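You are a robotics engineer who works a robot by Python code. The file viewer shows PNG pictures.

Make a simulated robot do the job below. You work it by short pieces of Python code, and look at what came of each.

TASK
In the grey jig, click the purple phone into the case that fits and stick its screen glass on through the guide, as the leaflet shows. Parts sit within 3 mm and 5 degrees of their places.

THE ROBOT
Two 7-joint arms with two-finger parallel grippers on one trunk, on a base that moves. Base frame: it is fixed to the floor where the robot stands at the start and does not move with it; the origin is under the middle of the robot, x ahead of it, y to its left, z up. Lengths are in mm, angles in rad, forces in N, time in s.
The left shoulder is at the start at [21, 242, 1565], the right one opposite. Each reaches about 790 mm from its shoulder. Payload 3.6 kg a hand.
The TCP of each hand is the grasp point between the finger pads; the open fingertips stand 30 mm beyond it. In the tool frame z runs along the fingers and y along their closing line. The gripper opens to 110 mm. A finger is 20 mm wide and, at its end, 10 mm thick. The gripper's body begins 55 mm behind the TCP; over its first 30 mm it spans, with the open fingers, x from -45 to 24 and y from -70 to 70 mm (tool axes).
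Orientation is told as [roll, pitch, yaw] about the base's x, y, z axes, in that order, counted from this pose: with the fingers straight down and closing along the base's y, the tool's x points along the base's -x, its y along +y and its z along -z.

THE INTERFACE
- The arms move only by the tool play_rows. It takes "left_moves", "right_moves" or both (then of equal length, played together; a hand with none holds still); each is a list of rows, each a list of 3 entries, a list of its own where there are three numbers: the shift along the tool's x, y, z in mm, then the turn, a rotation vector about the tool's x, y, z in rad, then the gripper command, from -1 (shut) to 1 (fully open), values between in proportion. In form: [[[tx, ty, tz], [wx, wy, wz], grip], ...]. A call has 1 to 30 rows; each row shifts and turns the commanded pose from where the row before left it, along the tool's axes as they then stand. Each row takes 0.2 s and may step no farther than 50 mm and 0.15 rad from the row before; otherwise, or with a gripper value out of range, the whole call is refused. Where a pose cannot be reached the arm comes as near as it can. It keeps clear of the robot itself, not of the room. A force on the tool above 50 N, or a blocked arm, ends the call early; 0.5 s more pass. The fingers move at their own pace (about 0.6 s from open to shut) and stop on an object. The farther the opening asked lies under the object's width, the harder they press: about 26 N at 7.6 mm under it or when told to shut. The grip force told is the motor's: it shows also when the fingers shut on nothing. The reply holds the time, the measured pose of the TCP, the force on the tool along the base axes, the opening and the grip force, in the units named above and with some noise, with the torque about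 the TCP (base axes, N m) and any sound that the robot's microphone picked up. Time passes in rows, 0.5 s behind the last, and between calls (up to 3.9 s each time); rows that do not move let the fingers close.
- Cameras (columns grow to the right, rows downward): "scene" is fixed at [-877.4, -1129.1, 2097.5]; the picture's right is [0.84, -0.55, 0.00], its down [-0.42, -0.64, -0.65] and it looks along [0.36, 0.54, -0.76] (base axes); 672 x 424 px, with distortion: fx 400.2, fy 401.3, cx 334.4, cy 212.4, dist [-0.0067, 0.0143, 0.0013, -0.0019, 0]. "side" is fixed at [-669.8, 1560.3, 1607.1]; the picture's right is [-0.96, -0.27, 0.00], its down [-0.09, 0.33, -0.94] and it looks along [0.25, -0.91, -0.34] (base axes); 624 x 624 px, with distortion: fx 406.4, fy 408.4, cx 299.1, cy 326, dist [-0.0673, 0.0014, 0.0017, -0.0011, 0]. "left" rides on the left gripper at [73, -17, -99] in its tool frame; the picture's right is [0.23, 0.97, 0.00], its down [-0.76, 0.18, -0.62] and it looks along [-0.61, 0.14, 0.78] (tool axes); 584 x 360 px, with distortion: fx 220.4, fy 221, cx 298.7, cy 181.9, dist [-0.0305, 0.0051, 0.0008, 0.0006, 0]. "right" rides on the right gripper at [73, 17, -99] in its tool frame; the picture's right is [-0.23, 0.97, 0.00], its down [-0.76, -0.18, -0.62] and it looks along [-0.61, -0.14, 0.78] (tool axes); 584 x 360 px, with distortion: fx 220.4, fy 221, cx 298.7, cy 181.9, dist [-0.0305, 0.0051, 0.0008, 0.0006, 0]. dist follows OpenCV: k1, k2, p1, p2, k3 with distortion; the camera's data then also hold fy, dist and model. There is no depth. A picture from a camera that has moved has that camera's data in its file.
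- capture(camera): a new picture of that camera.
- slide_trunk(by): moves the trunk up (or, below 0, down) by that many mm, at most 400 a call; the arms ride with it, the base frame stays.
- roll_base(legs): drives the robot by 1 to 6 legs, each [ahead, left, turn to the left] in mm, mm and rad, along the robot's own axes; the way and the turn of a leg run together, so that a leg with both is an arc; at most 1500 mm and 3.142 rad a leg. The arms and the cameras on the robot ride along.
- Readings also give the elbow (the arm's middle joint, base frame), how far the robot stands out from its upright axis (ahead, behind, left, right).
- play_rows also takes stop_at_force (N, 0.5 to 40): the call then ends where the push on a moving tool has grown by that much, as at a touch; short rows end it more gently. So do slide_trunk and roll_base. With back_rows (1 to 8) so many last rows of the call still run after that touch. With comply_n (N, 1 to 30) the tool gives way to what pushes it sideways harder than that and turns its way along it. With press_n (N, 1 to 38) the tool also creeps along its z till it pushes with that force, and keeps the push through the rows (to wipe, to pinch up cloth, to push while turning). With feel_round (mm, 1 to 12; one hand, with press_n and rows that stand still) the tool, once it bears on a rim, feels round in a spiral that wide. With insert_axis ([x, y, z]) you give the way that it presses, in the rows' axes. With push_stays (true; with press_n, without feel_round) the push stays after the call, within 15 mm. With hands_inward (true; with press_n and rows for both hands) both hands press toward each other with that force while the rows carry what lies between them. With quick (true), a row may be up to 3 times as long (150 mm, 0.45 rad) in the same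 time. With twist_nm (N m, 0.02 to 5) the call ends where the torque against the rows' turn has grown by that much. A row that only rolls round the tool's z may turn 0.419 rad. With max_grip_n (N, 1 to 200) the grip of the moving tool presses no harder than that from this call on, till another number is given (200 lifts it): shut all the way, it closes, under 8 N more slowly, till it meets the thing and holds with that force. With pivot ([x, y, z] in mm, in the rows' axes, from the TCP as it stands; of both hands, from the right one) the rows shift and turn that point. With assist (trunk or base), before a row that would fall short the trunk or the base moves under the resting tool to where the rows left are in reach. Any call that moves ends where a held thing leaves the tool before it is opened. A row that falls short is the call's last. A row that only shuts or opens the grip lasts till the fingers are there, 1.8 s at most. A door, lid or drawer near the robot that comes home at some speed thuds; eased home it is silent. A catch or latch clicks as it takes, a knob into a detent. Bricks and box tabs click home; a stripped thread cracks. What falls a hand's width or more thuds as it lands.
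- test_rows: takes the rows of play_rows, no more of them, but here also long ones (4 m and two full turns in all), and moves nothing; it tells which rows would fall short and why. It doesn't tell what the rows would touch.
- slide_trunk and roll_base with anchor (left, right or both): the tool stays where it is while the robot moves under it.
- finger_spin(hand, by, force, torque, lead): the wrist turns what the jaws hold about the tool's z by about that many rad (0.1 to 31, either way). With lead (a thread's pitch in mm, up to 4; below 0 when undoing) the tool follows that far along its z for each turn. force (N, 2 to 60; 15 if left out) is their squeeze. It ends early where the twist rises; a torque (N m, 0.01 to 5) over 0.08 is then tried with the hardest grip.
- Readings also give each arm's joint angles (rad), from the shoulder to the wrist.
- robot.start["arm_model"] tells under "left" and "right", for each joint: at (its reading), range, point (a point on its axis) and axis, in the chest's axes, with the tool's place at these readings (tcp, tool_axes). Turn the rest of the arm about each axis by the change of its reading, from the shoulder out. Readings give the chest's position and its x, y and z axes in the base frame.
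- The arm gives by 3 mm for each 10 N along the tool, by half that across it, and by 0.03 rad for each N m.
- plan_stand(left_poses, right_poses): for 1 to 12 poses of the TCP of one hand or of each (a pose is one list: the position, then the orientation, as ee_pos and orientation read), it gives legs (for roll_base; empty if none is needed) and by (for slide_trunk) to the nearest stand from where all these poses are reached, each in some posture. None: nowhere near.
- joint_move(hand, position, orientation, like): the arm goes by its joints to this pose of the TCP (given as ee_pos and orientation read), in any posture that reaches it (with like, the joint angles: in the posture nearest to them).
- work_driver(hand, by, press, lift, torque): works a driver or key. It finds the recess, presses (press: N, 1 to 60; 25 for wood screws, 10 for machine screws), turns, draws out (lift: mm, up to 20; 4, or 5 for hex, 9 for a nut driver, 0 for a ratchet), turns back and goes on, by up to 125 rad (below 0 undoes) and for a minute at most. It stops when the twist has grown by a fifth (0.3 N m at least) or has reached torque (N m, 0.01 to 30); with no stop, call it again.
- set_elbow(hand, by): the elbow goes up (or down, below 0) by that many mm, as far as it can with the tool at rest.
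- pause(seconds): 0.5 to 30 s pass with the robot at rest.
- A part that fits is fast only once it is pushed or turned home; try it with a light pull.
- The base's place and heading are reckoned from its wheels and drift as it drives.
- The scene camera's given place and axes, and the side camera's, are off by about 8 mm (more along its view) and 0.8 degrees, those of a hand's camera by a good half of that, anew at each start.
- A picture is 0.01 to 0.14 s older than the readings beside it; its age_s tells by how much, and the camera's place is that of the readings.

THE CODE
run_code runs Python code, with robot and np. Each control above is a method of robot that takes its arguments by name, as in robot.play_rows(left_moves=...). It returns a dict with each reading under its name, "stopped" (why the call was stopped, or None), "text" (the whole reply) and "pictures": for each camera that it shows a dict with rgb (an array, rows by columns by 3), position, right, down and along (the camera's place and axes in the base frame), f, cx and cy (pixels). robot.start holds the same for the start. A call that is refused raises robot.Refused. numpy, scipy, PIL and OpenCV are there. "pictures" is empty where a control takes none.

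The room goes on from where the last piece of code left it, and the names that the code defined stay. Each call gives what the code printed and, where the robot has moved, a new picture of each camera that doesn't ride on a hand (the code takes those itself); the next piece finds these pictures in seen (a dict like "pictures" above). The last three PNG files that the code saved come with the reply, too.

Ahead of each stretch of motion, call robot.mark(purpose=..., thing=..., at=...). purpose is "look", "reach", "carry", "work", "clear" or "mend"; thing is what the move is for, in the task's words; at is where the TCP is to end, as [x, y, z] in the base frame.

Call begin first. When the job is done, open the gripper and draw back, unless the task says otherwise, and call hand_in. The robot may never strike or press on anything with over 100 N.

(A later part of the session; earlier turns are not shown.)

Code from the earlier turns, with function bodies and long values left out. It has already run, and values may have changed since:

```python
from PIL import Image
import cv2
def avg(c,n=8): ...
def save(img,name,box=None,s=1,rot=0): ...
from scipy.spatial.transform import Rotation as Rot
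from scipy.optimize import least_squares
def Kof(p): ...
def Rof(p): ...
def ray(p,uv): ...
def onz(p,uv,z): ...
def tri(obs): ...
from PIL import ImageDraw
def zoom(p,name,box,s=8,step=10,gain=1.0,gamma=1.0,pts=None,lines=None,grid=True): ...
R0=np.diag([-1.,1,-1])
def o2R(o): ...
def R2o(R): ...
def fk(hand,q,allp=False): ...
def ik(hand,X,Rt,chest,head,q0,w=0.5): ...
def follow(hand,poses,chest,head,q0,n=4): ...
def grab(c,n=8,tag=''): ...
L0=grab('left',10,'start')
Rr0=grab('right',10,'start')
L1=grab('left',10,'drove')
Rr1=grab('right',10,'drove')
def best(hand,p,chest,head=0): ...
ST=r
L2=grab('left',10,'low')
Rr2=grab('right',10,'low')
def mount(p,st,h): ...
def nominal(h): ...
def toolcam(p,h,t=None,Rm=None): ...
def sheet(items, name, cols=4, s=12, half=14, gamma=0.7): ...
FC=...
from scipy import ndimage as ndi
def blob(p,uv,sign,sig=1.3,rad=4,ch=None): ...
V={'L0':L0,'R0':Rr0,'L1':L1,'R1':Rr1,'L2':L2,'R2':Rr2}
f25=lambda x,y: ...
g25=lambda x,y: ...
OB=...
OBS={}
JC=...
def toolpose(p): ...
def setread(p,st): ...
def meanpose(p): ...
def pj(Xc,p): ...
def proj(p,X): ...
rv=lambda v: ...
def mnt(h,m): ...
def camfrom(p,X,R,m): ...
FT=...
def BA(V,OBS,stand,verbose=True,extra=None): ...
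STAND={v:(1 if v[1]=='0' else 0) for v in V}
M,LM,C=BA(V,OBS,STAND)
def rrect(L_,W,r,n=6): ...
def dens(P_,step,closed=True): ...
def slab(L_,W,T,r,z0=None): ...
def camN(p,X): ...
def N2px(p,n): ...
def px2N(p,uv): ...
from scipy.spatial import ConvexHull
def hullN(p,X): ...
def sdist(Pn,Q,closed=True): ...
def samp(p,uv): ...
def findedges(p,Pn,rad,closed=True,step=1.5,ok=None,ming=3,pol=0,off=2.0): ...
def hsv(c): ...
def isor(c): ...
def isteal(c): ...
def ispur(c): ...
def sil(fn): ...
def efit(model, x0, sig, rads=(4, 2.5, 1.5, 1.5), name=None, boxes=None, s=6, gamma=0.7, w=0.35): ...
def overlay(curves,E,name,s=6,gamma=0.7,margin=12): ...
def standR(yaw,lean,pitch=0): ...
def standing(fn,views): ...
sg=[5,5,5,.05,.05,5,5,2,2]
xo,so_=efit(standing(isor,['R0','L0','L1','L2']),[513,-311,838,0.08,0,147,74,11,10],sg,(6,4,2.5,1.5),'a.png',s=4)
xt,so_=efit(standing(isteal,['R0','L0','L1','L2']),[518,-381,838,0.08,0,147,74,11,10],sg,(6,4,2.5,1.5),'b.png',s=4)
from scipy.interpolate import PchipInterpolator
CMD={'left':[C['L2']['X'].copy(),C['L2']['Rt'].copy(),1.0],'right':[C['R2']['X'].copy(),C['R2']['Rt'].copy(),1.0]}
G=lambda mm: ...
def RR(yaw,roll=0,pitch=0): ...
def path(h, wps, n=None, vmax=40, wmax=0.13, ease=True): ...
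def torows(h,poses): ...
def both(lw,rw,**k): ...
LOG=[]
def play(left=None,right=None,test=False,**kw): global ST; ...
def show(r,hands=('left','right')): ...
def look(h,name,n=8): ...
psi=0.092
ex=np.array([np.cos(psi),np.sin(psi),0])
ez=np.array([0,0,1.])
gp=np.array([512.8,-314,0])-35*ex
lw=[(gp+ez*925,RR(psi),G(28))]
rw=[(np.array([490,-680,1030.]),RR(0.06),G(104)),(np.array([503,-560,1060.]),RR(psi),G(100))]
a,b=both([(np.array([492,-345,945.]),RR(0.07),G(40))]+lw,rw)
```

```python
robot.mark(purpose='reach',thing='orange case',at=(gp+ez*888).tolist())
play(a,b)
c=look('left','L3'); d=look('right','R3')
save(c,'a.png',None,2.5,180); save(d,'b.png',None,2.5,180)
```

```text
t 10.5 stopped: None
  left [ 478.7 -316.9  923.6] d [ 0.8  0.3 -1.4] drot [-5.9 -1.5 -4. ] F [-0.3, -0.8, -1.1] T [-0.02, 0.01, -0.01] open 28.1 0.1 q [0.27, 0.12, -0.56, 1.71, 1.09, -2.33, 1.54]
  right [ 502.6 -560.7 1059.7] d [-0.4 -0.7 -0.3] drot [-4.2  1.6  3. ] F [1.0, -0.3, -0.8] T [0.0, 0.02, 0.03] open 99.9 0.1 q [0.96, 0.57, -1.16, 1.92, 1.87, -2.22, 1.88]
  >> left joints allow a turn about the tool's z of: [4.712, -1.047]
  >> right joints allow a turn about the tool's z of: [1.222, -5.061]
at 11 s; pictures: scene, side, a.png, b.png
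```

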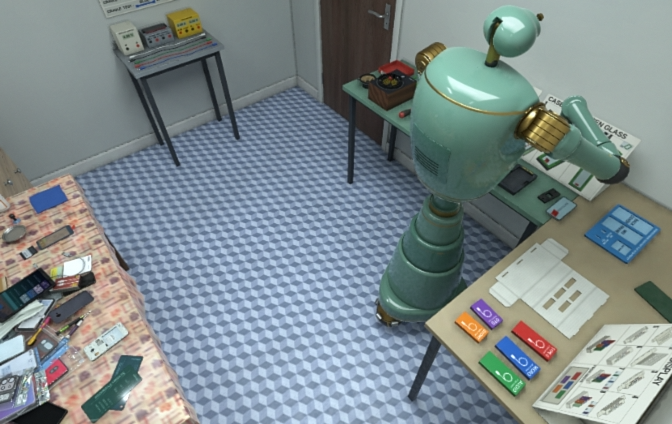

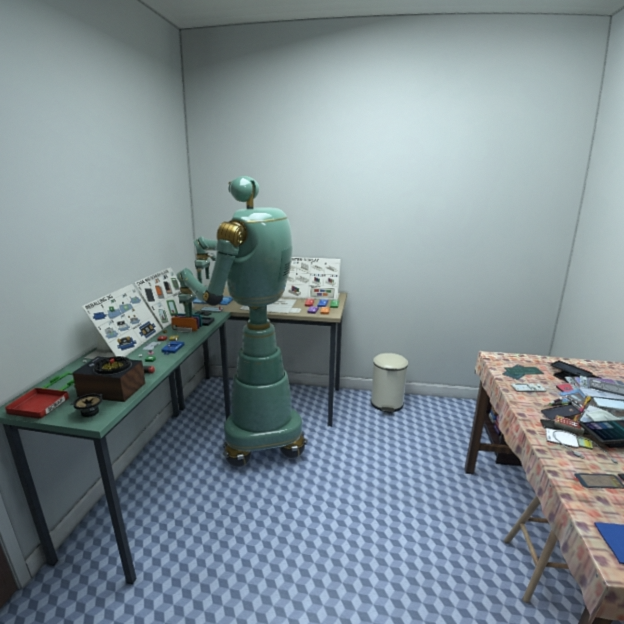

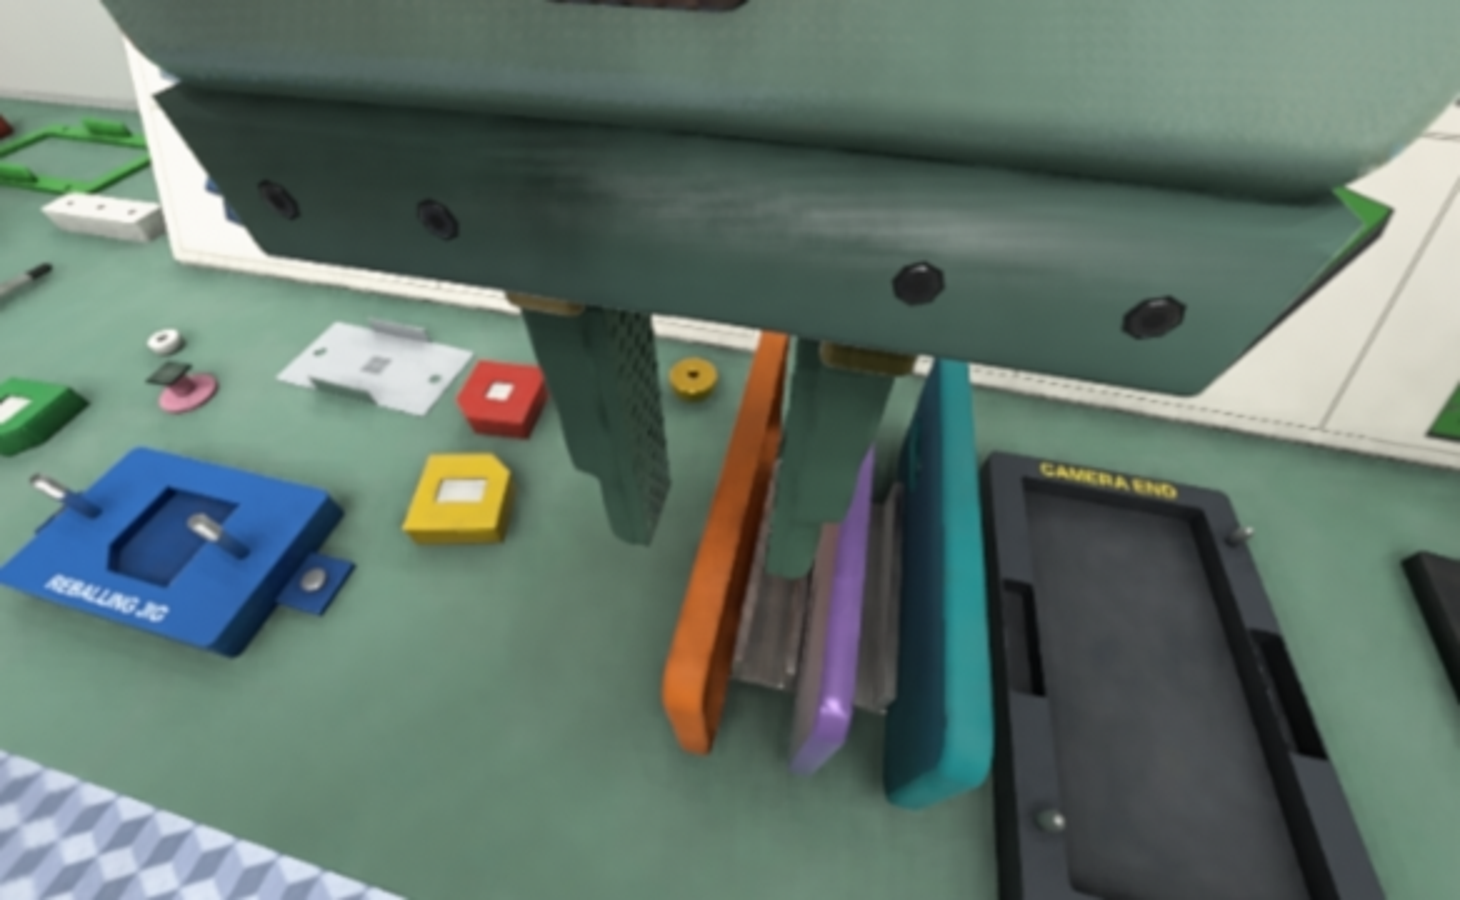

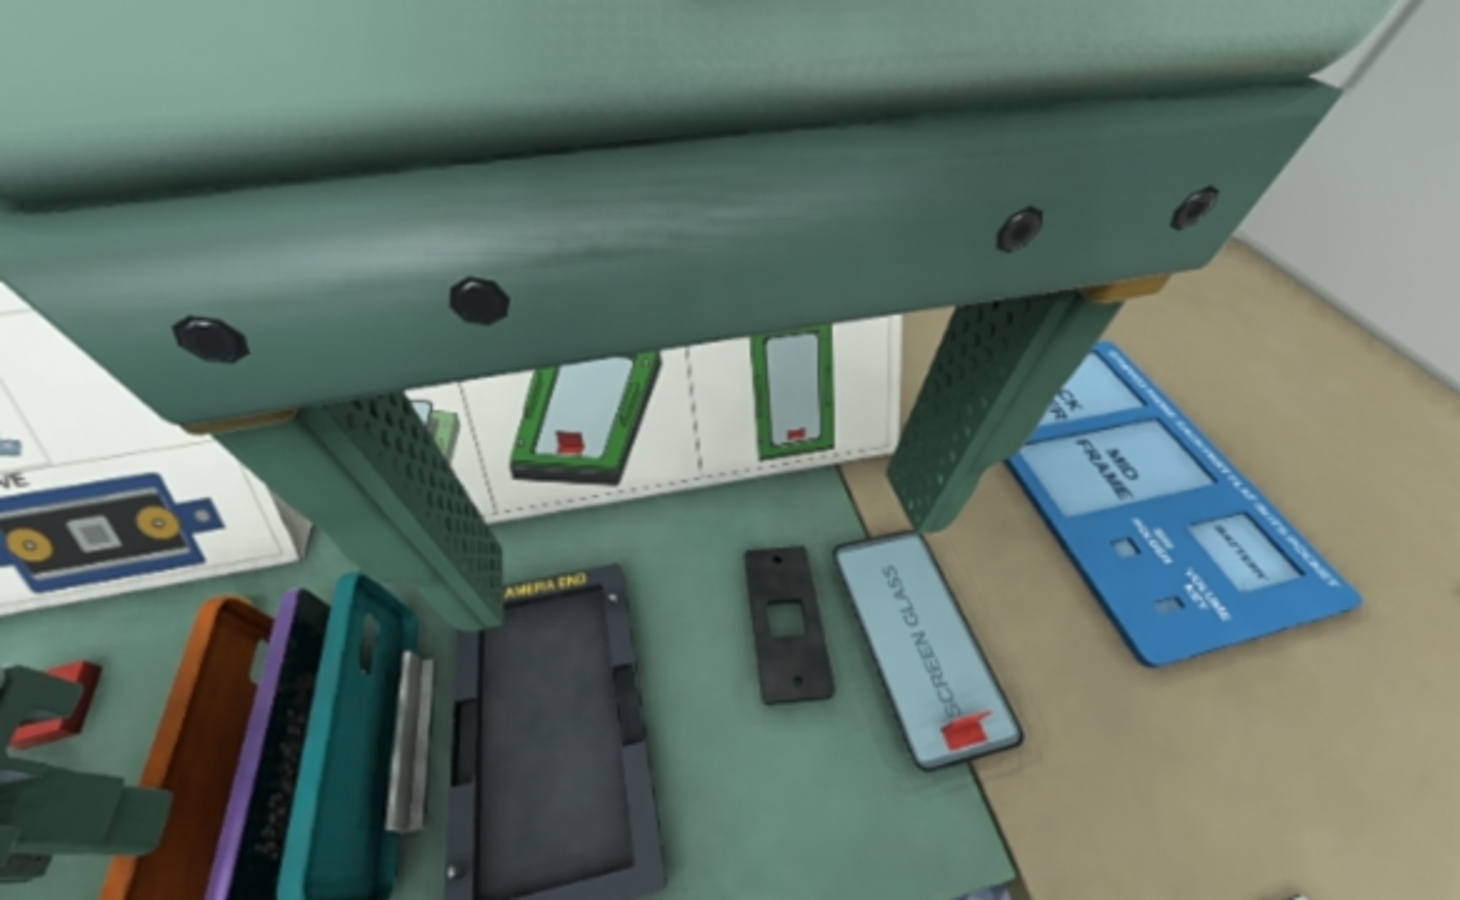

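```python
BL={k:(v[0],v[1]) for k,v in OB.items()}
def track(vn,keys,name='a.png',rad=2.5):
    p=C[vn]; it=[]; out={}
    for k in keys:
        uv=proj(p,LM[k])[0]
        if not(4<uv[0]<580 and 4<uv[1]<356): continue
        if k in BL:
            sc=np.clip(300/np.linalg.norm(LM[k]-p['position']),0.9,1.8)
            q=blob(p,uv,BL[k][0],BL[k][1]*sc,rad,ch=2 if 'chip' in k else None)
        else: q=tuple(uv)
        out[k]=q; it.append((p,q,k+' %.1f,%.1f'%tuple(np.array(q)-uv)))
    sheet(it,name,cols=6,s=10,half=11,gamma=0.6); return out
t3=track('L3',['ynut','ychip','rchip','sth1','sth2','stc','wnut','wb1','wb2','pin1','pin2','pfl','pfr','nrn','nrf','nln','nlf'])
t4=track('R3',['hole1','hole2','pin1','pin2','sim','pfr','nrn','nrf','nln','nlf'],'b.png')
```

```text
at 11 s; pictures: a.png, b.png
```

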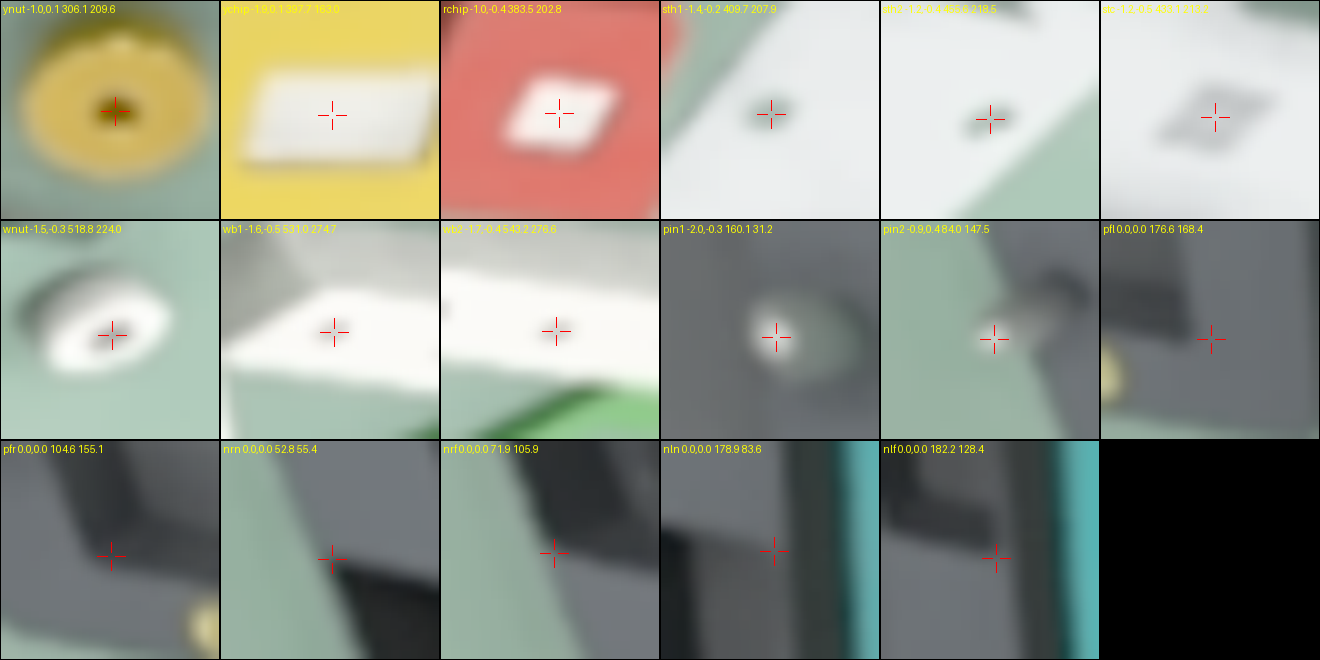

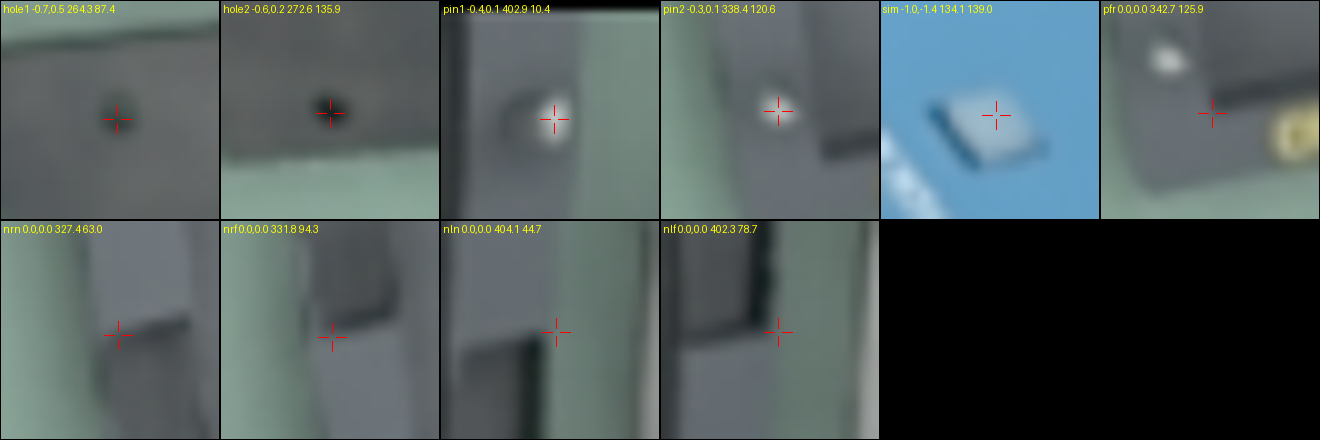

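```python
for k in ['ynut','rchip','sth1','sth2','stc','wnut','wb1','wb2','pin1','pin2']: OBS[k]['L3']=t3[k]
OBS['ychip']['L3']=(398.8,163.0)
OBS['pfl']['L3']=(174.6,168.8); OBS['pfr']['L3']=(102.6,155.6); OBS['nrn']['L3']=(52.3,55.3);OBS['nrf']['L3']=(71.4,105.9)
for k in ['hole2','pin1','pin2']: OBS[k]['R3']=t4[k]
OBS['hole1']['R3']=(264.3,86.6); OBS['pfr']['R3']=(342.5,125.8); OBS['sim']['R3']=(133.4,140.3)
M,LM,C=BA(V,OBS,STAND)
xo,so_=efit(standing(isor,['R0','L0','L1','L2','L3','R3']),xo,sg,(3,2,1.5),'a.png',s=3); print('orange',xo*[1,1,1,1000,1000,1,1,1,1],so_)
top=xo[:3]+standR(xo[3],xo[4])@[-35,xo[6]/2,0]
print('grip point in tool',C['L3']['Rt'].T@(top-C['L3']['X']), C['L3']['X'],R2o(C['L3']['Rt'])*1000)
zoom(C['L3'],'b.png',(20,0,200,190),7,gamma=0.5)
zoom(C['R3'],'c.png',(305,0,420,140),9,gamma=0.5)
```

```text
left [-3.8  0.9  5.2] [-1.7  2.9 -9.3] [ 0.1 -0.3 -0.2  0.1 -0.1  0.4  0.1 -0.3]
right [-9.4 -2.2  7.9] [ 0.8  1.5 -1.3] [ 0.   0.1  0.  -0.  -0.2 -0.1  0.1  0.1]
fg [-0.4  0.3 -0.1] drift [[-1.1  4.4  3.5]]
L0 [-0.1  0.1 -0.2  0.5  0.3 -0.3]
R0 [ 0.1 -0.  -0.5 -1.1 -0.   0.2]
L1 [ 0.   0.2  1.7 -0.6 -0.1 -1. ]
R1 [ 0.   0.6  0.2  0.6 -0.  -0.2]
L2 [ 0.2 -1.4 -0.1 -0.8 -0.1  0.9]
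R2 [-0.2 -0.2 -0.6  0.1  0.1 -0.4]
L3 [-0.2  0.3  0.3  1.  -0.   0.2]
R3 [ 0.2  0.1 -0.4  0.3 -0.   0.5]
hole1 [ 522.4 -616.4  806.8] 0.56
hole2 [ 602.7 -620.4  806.9] 0.28
ynut [ 607.3 -261.9  810.7] 0.30
ychip [ 504.5 -186.9  808.9] 0.45
rchip [ 563.7 -170.1  810.3] 0.09
gchip [468.4  71.9 809.2] 0.08
sth1 [ 568.7 -119.6  798.7] 0.22
sth2 [565.5 -40.5 798.7] 0.11
stc [567.4 -80.  798.4] 0.33
wnut [540.   52.5 805. ] 0.17
wb1 [633.2 192.8 812.6] 0.09
wb2 [630.7 222.3 812.7] 0.12
pin1 [ 453.6 -431.7  826.7] 0.55
pin2 [ 581.2 -510.8  827.1] 0.47
sim [ 579.  -869.1  804.1] 0.62
pfl [ 588.6 -426.4  816.7] 0.28
pfr [ 595.8 -502.8  816.2] 0.36
nrn [ 500.6 -523.4  817.1] 0.58
nrf [ 543.1 -519.2  817.8] 0.43
nln [ 491.2 -422.5  818.7] 0.26
nlf [ 533.7 -419.   819. ] 0.30
n [126, 155, 133, 147, 249, 90] med |res| 0.21
orange [ 513.  -315.6  841.7   90.9  -31.8  148.2   72.6   10.5   10.2] [0.1 0.1 0.2 0.  0.  0.2 0.5 0.2 0.5]
grip point in tool [-0.2 -0.5 46.8] [ 477.7 -316.9  924.7] [-3.7 -1.4 88.6]
at 11 s; pictures: a.png, b.png, c.png
```

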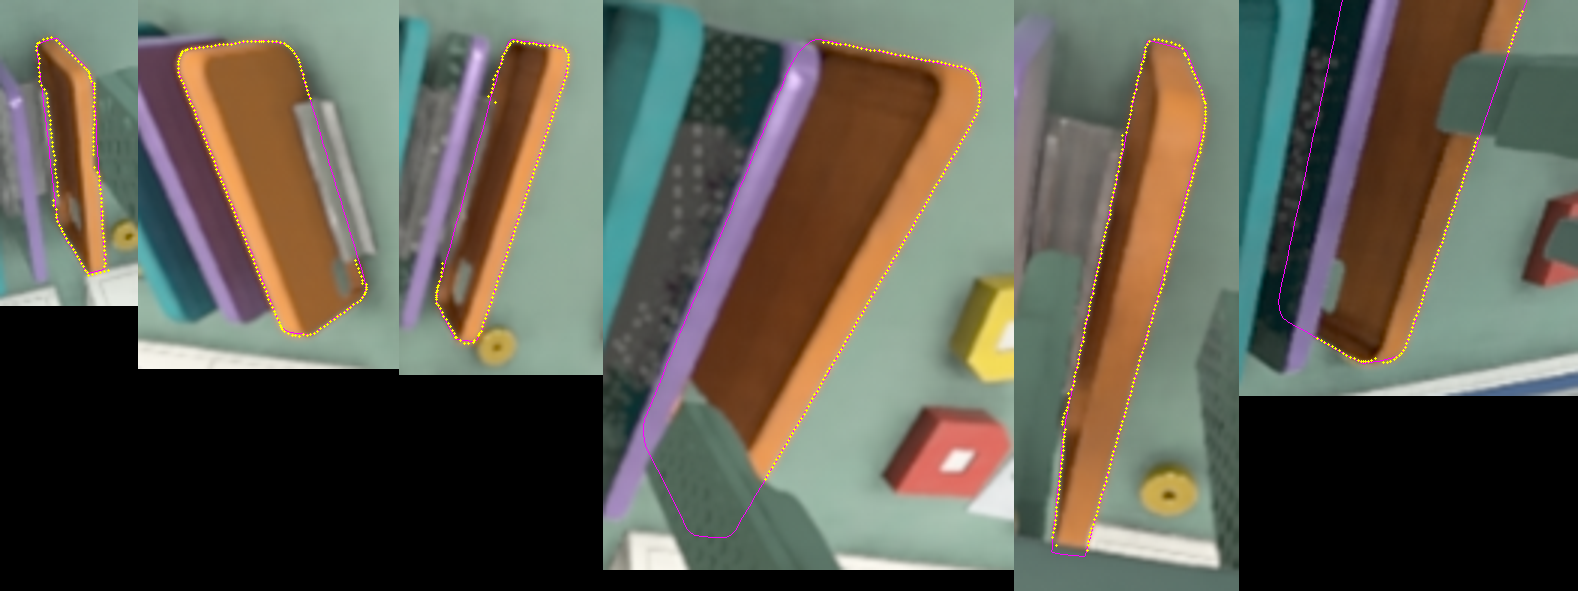

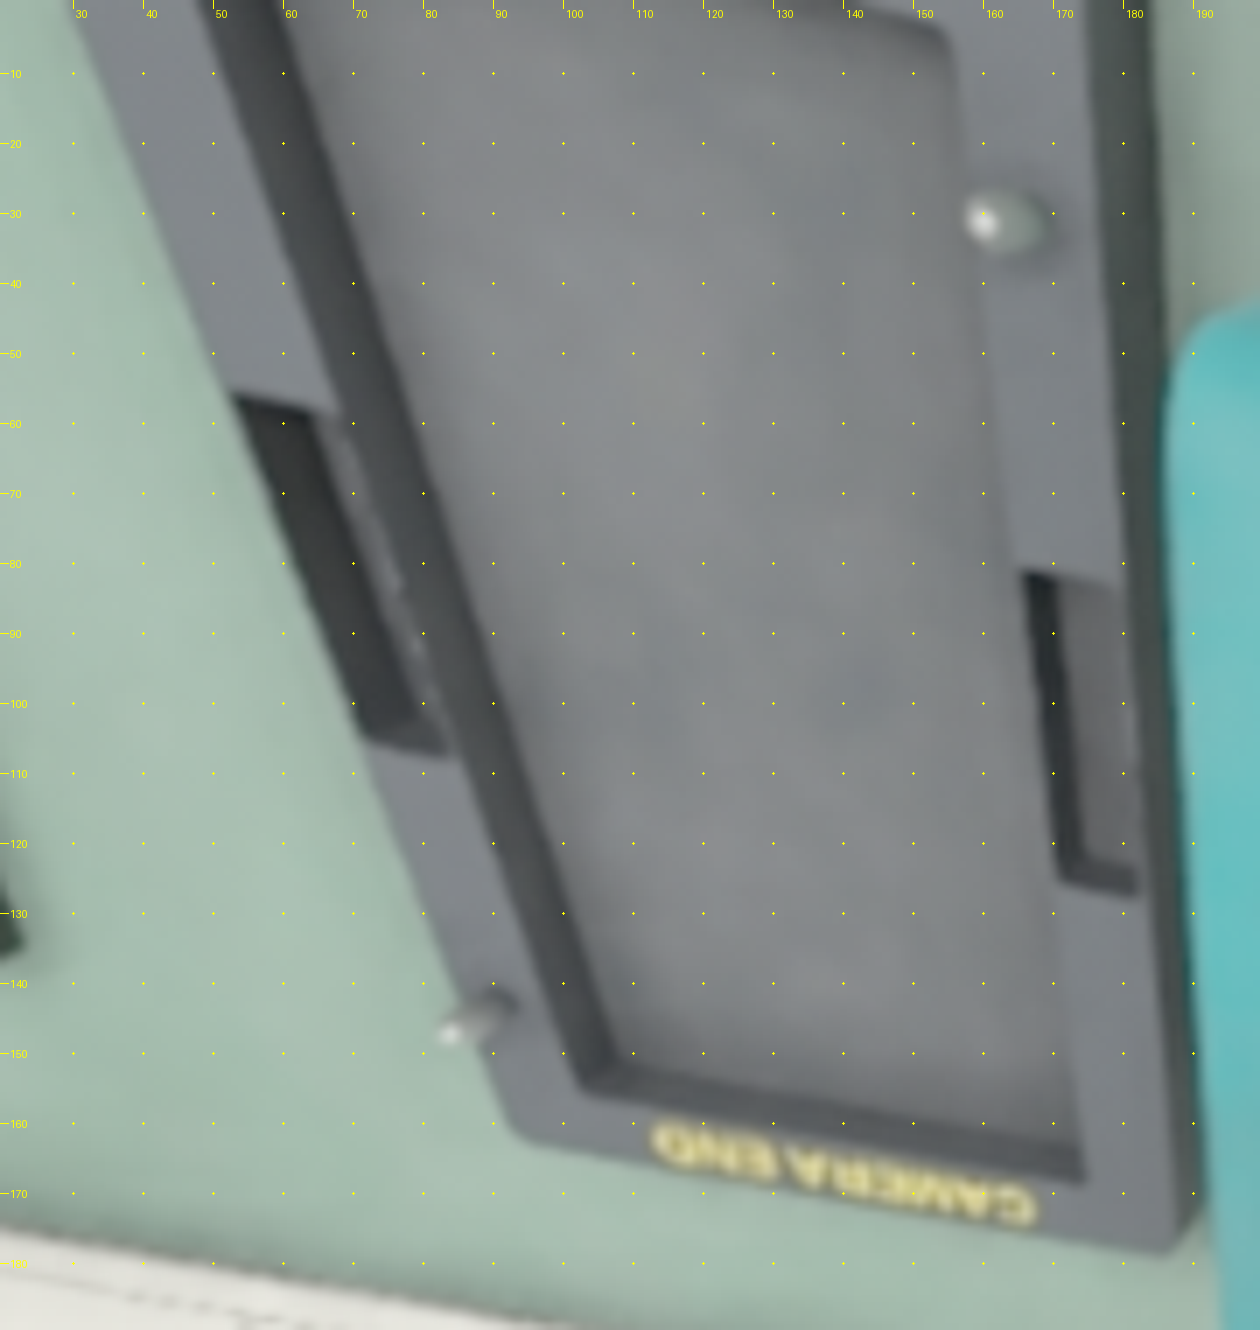

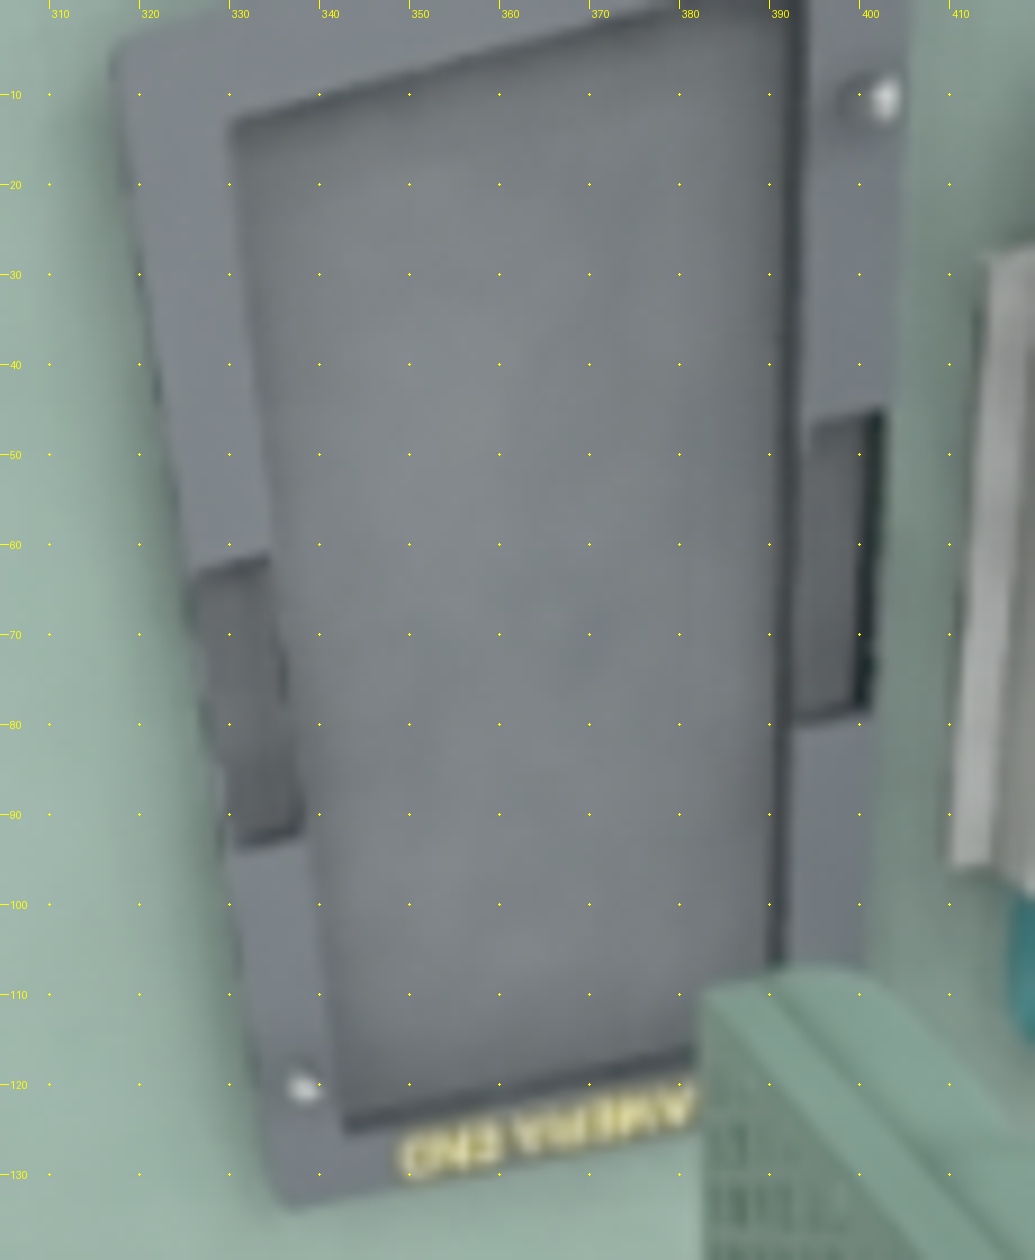

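```python
def seg(a,b,n=2): return np.linspace(np.array(a,float),np.array(b,float),n)
def jigcurves(x,views):
    cx,cy,zt,yaw,Lo,Wo,Lp,Wp,dp,dn,Ln=x
    T=lambda P_:np.array(P_,float)@rv([0,0,yaw]).T+[cx,cy,zt]
    E={'pR':seg([-Lp/2+4,-Wp/2,0],[-26,-Wp/2,0]),'pR2':seg([26,-Wp/2,0],[Lp/2-4,-Wp/2,0]),
       'pL':seg([-Lp/2+4,Wp/2,0],[-26,Wp/2,0]),'pL2':seg([26,Wp/2,0],[Lp/2-4,Wp/2,0]),
       'pF':seg([Lp/2,-Wp/2+4,0],[Lp/2,Wp/2-4,0]),'pF1':seg([Lp/2,-Wp/2+4,0],[Lp/2,Wp/2-18,0]),'pN':seg([-Lp/2,-Wp/2+4,0],[-Lp/2,Wp/2-4,0]),
       'fR':seg([-Lp/2+4,-Wp/2,-dp],[Lp/2-8,-Wp/2,-dp]),'fF':seg([Lp/2,-Wp/2+6,-dp],[Lp/2,Wp/2-8,-dp]),'fL':seg([-Lp/2+4,Wp/2,-dp],[40,Wp/2,-dp]),
       'oR':seg([-Lo/2+6,-Wo/2,0],[-26,-Wo/2,0]),'oR2':seg([26,-Wo/2,0],[45,-Wo/2,0]),'oL':seg([-Lo/2+6,Wo/2,0],[-26,Wo/2,0]),'oL2':seg([26,Wo/2,0],[Lo/2-6,Wo/2,0]),
       'oF':seg([Lo/2,-Wo/2+5,0],[Lo/2,-30,0]),'oF2':seg([Lo/2,30,0],[Lo/2,Wo/2-5,0]),'oN':seg([-Lo/2,-Wo/2+5,0],[-Lo/2,Wo/2-5,0]),
       'n1':seg([Ln/2,-Wo/2+2,0],[Ln/2,-Wp/2-3,0]),'n2':seg([-Ln/2,-Wo/2+2,0],[-Ln/2,-Wp/2-3,0]),'n3':seg([Ln/2,Wo/2-2,0],[Ln/2,Wp/2+2,0]),'n4':seg([-Ln/2,Wo/2-2,0],[-Ln/2,Wp/2+2,0]),
       'nfL':seg([-Ln/2+3,Wp/2+.5,-dn],[Ln/2-3,Wp/2+.5,-dn]),'nfR':seg([-Ln/2+3,-Wo/2+.5,-dn],[Ln/2-3,-Wo/2+.5,-dn])}
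    return [(C[v],camN(C[v],T(E[k])),False,dict(ming=2,step=1.2)) for v,ks in views.items() for k in ks.split()]
JV={'L3':'pR pR2 pF fR fF oR oR2 oL oL2 oF oF2 n1 n2 n3 n4 nfL nfR','R3':'pL pL2 pF1 pN oL oL2 oF n1 n2 n3 n4','L2':'pR pR2 pF fF oR oR2 oF oF2 n1 n2 n3 n4','R0':'pF pN oN oF oF2 oL oL2'}
xj,sd=efit(lambda x:jigcurves(x,JV),[517.3,-471.2,817.5,0.093,174,101,150,76.5,10,6,43],[3,3,3,.02,4,4,4,4,4,4,3],(3,2,1.5,1.2),'a.png',s=3,gamma=0.5)
print(xj*[1,1,1,1000,1,1,1,1,1,1,1],sd)
Rj=rv([0,0,xj[3]]); print([Rj.T@(LM[k]-xj[:3]) for k in('pin1','pin2')])
```

```text
n [48, 38, 18, 133, 53, 45, 19, 67, 37, 16, 15, 10, 12, 10, 11, 35, 43, 36, 25, 13, 31, 30, 25, 10, 6, 7, 7, 8, 38, 34, 20, 45, 36, 15, 14, 13, 9, 10, 9, 10, 25, 30, 40, 7, 8, 17, 18] med |res| 0.11
[ 517.5 -471.1  816.6   89.4  176.   104.3  151.3   77.4   10.1    0.2   43.4] [0.1 0.1 0.1 0.  0.2 0.1 0.2 0.1 0.1 0.1 0.2]
[array([-60.1,  45. ,  10.1]), array([ 59.9, -45.2,  10.5])]
at 11 s; pictures: a.png
```

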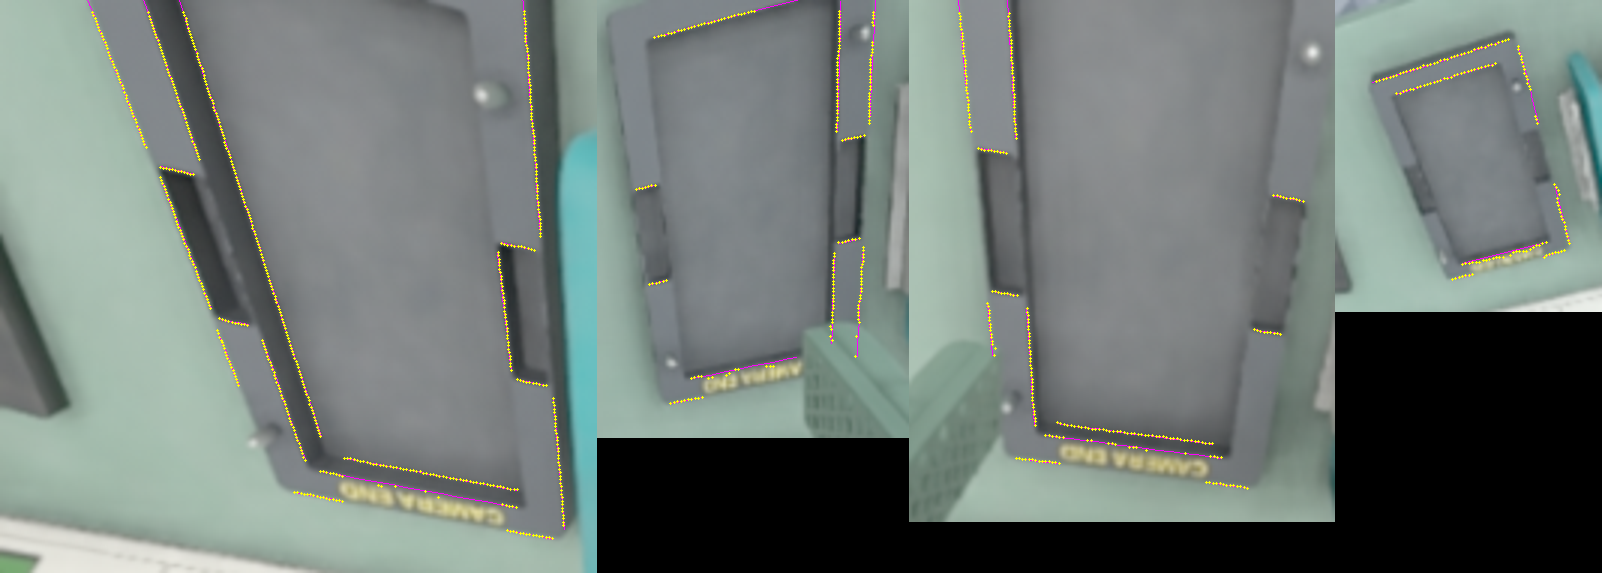

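```python
X,R,g=CMD['left']
tgt=X+np.array([0,-0.4,-37.0])
a=path('left',[(tgt,R,G(26))],vmax=18)
a+=[(tgt,R,G(14)),(tgt,R,-1),(tgt,R,-1)]
play(left=a)
c=look('left','L4'); save(c,'a.png',None,2.5,180)
```

```text
t 12.6 stopped: None
  left [ 476.7 -317.1  888.1] d [-1.2  0.5  0.1] drot [-4.1  0.6 -4. ] F [0.2, -0.7, -0.4] T [-0.04, -0.04, 0.01] open 9.3 26.4 q [0.27, 0.14, -0.61, 1.6, 0.98, -2.11, 1.43]
  right [ 502.7 -561.  1059.6] d [-0.3 -1.  -0.4] drot [-4.2  1.6  3. ] F [-0.7, 0.4, 0.0] T [-0.03, -0.01, -0.03] open 99.9 0.0 q [0.96, 0.57, -1.16, 1.92, 1.87, -2.22, 1.88]
  >> left_mean force: [-0.04, -0.68, 0.67]
  >> right_mean force: [0.13, 0.06, 0.15]
  >> left joints allow a turn about the tool's z of: [4.712, -1.222]
at 13 s; pictures: scene, side, a.png
```

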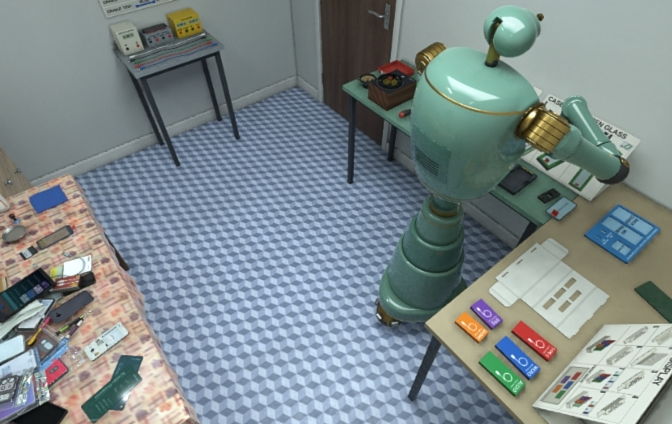

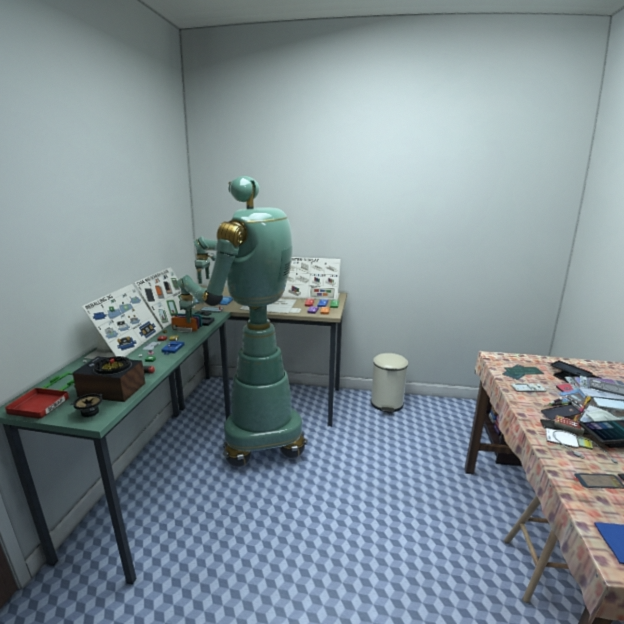

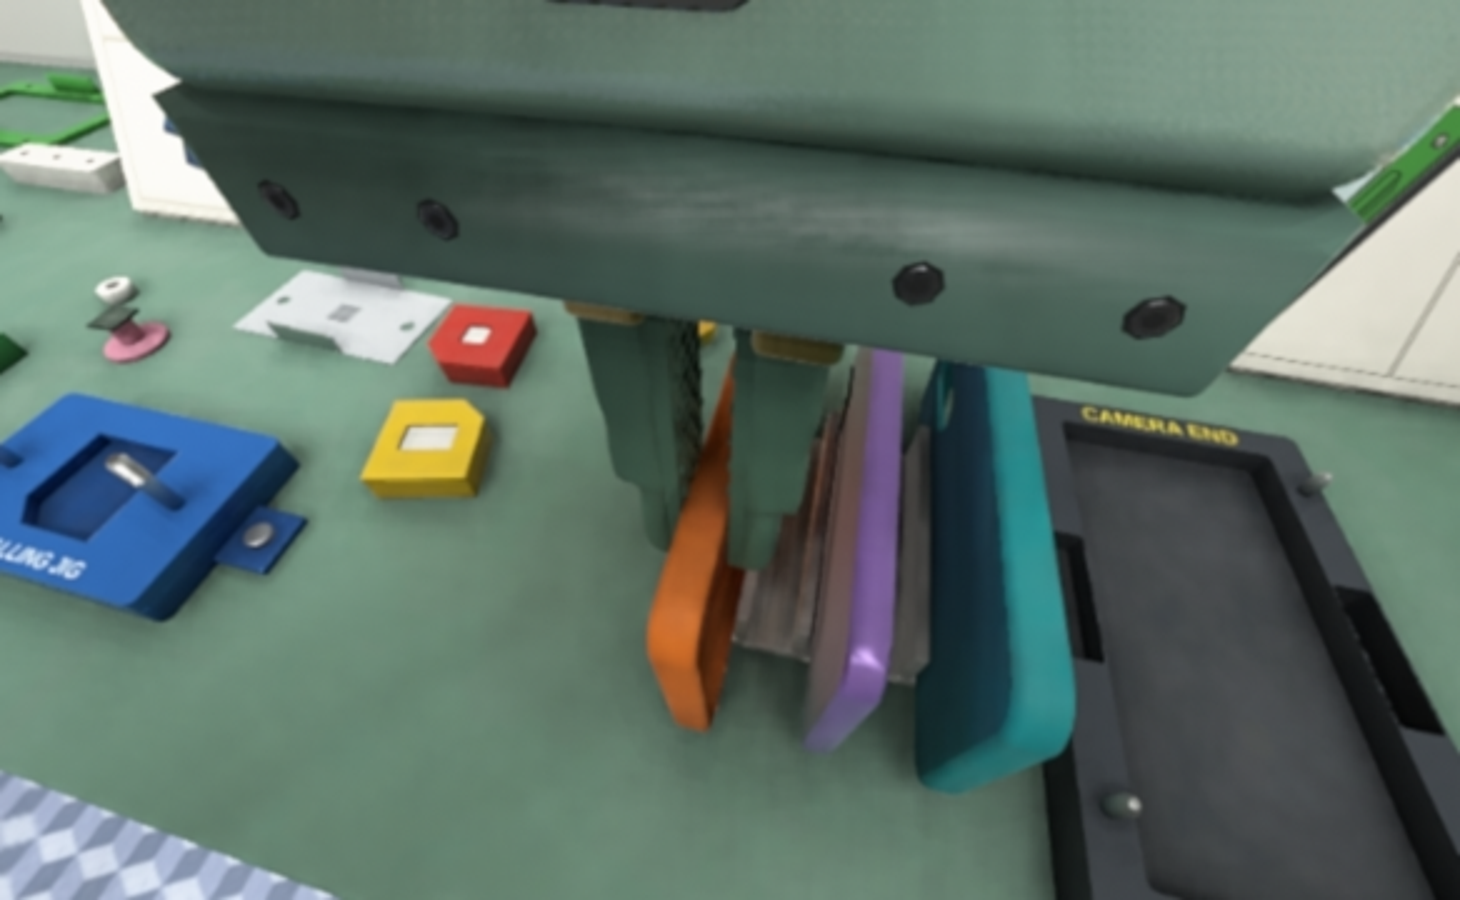

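```python
t5=track('L4',['ychip','rchip','sth1','sth2','stc','wnut','wb1','wb2','pin1','pin2'],'c.png')
for k in ['rchip','sth1','sth2','stc','wnut','wb1','wb2','pin1','pin2']: OBS[k]['L4']=t5[k]
M,LM,C=BA(V,OBS,STAND,False)
def topmodel(x):
    X=slab(*x[5:9])@standR(x[3],x[4]).T+x[:3]
    return [(C[v],hullN(C[v],X),True,dict(ok=sil(ispur))) for v in ['R0','L0','L1','L3','L4']]
xp,sd=efit(topmodel,[515.5,-350,839,0.09,0,144,70,8,9],[5,5,1.5,.05,.02,5,1.5,2,2],(6,4,2.5,1.5),'a.png',s=3); print('phone',xp*[1,1,1,1000,1000,1,1,1,1],sd)
psi=0.090
ex=np.array([np.cos(psi),np.sin(psi),0]); ey=np.array([-np.sin(psi),np.cos(psi),0])
H=np.array([517.5,-471.1,985.])
X,R,g=CMD['left']
HL=H-35*ex+47.3*ey
lw=[(X+ez*45,R,-1),(X+ez*85+ey*-3,RR(psi,-0.08),-1),((X+HL)/2*[1,1,0]+ez*985,RR(psi,-0.8),-1),(HL,RR(psi,-np.pi/2),-1)]
a=path('left',lw)
n=len(a); k=6
b=[tuple(CMD['right'])]*k+path('right',[(H+ez*62,RR(psi),G(94))],n=n-k)
for x,r,g in a:
    bot=x+r@[0,0,85]; print(x,bot)
play(a,b,test=True);
```

```text
n [90, 104, 147, 84, 97] med |res| 0.18
phone [ 514.6 -344.2  841.5   85.8  214.6  145.1   69.6    7.8    9. ] [0.3 0.2 0.9 0.  0.  0.6 1.8 0.2 0.7]
[ 477.9 -317.6  907.4] [ 477.9 -317.6  822.4]
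[ 478.  -318.1  948.8] [ 478.1 -319.2  863.8]
[ 478.2 -322.   974.5] [ 479.1 -331.2  890. ]
[ 478.2 -328.5  978.5] [ 479.9 -346.8  895.5]
[ 478.2 -337.4  981.4] [ 480.8 -365.8  901.4]
[ 478.2 -347.7  983.4] [ 481.7 -386.6  907.9]
[ 478.2 -358.4  984.5] [ 482.6 -407.3  915.1]
[ 478.2 -368.7  985. ] [ 483.4 -426.3  922.7]
[ 478.2 -377.8  985. ] [ 484.  -442.9  930.6]
[ 478.2 -386.8  985. ] [ 484.6 -458.2  939.3]
[ 478.2 -395.8  985. ] [ 485.1 -472.4  948.7]
[ 478.3 -404.8  985. ] [ 485.5 -485.3  958.6]
[ 478.3 -413.7  985. ] [ 485.8 -496.9  969. ]
[ 478.4 -422.7  985. ] [ 486.  -507.2  979.6]
[ 478.4 -427.1  985. ] [ 486.  -511.8  985. ]
every row is in reach
at 13 s; pictures: scene, side, c.png, a.png
```

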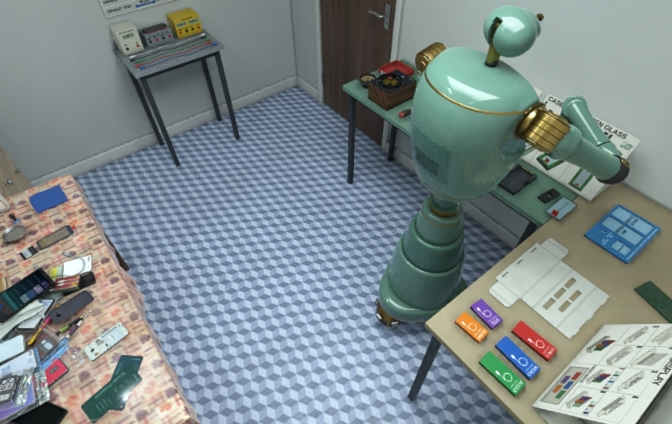

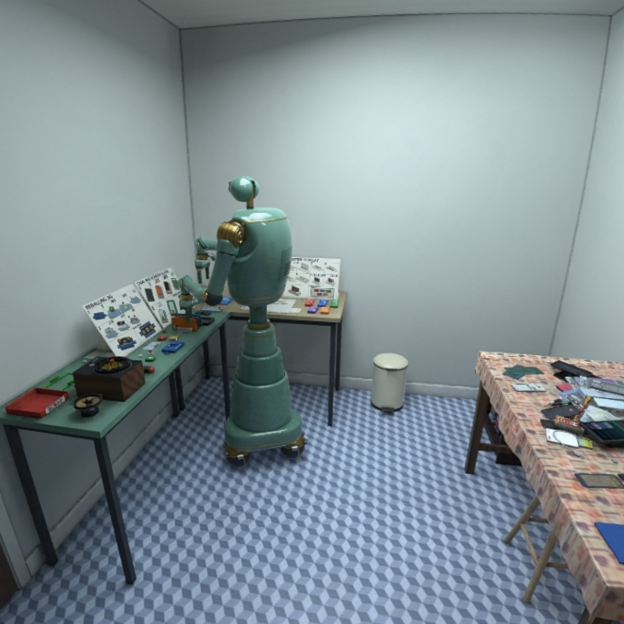

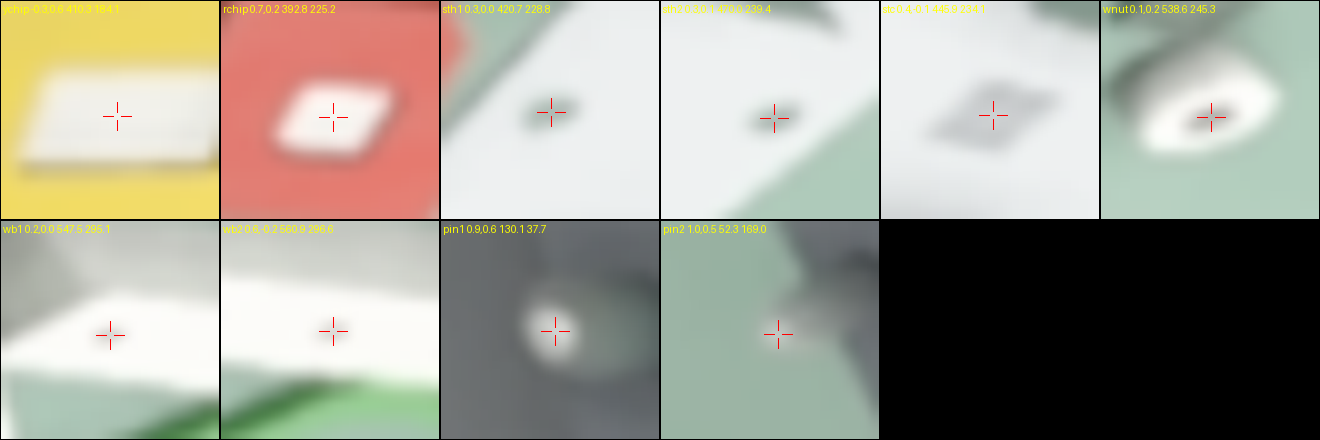

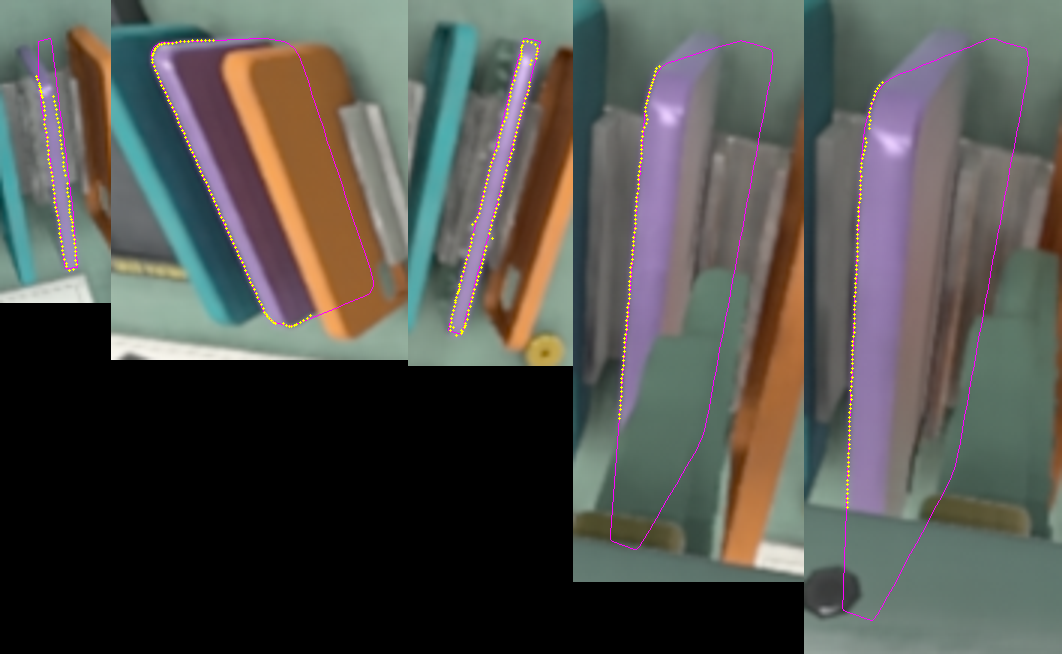

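```python
robot.mark(purpose='carry',thing='orange case',at=HL.tolist())
a0=path('left',[(X0_:=CMD['left'][0]+ez*25,CMD['left'][1],-1)],vmax=14,ease=False)
sv=CMD['left']; CMD['left']=list(a0[-1]); a1=path('left',lw); CMD['left']=sv
a=a0+a1; n=len(a); k=8
b=[tuple(CMD['right'])]*k+path('right',[(H+ez*62,RR(psi),G(94))],n=n-k)
play(a,b)
c=look('left','L5'); d=look('right','R5')
save(c,'a.png',None,2.5,180); save(d,'b.png',None,2.5,180)
```

```text
t 16.4 stopped: None
  left [ 478.1 -428.1  984.2] d [-0.3 -1.  -0.8] drot [2.3 5.2 2. ] F [-0.3, 0.4, -0.4] T [0.01, 0.03, -0.01] open 9.3 25.7 q [0.07, -0.08, -0.08, 1.39, 2.02, -1.67, 0.36]
  right [ 517.8 -471.5 1047.3] d [ 0.3 -0.4  0.3] drot [-0.3  3.   3. ] F [-0.1, -0.7, -0.3] T [0.0, 0.02, -0.01] open 94.5 0.0 q [1.0, 0.3, -1.21, 1.69, 1.79, -2.22, 1.93]
  >> left joints allow a turn about the tool's z of: [0.0, -3.316]
  >> right joints allow a turn about the tool's z of: [1.047, -5.061]
at 16 s; pictures: scene, side, a.png, b.png
```

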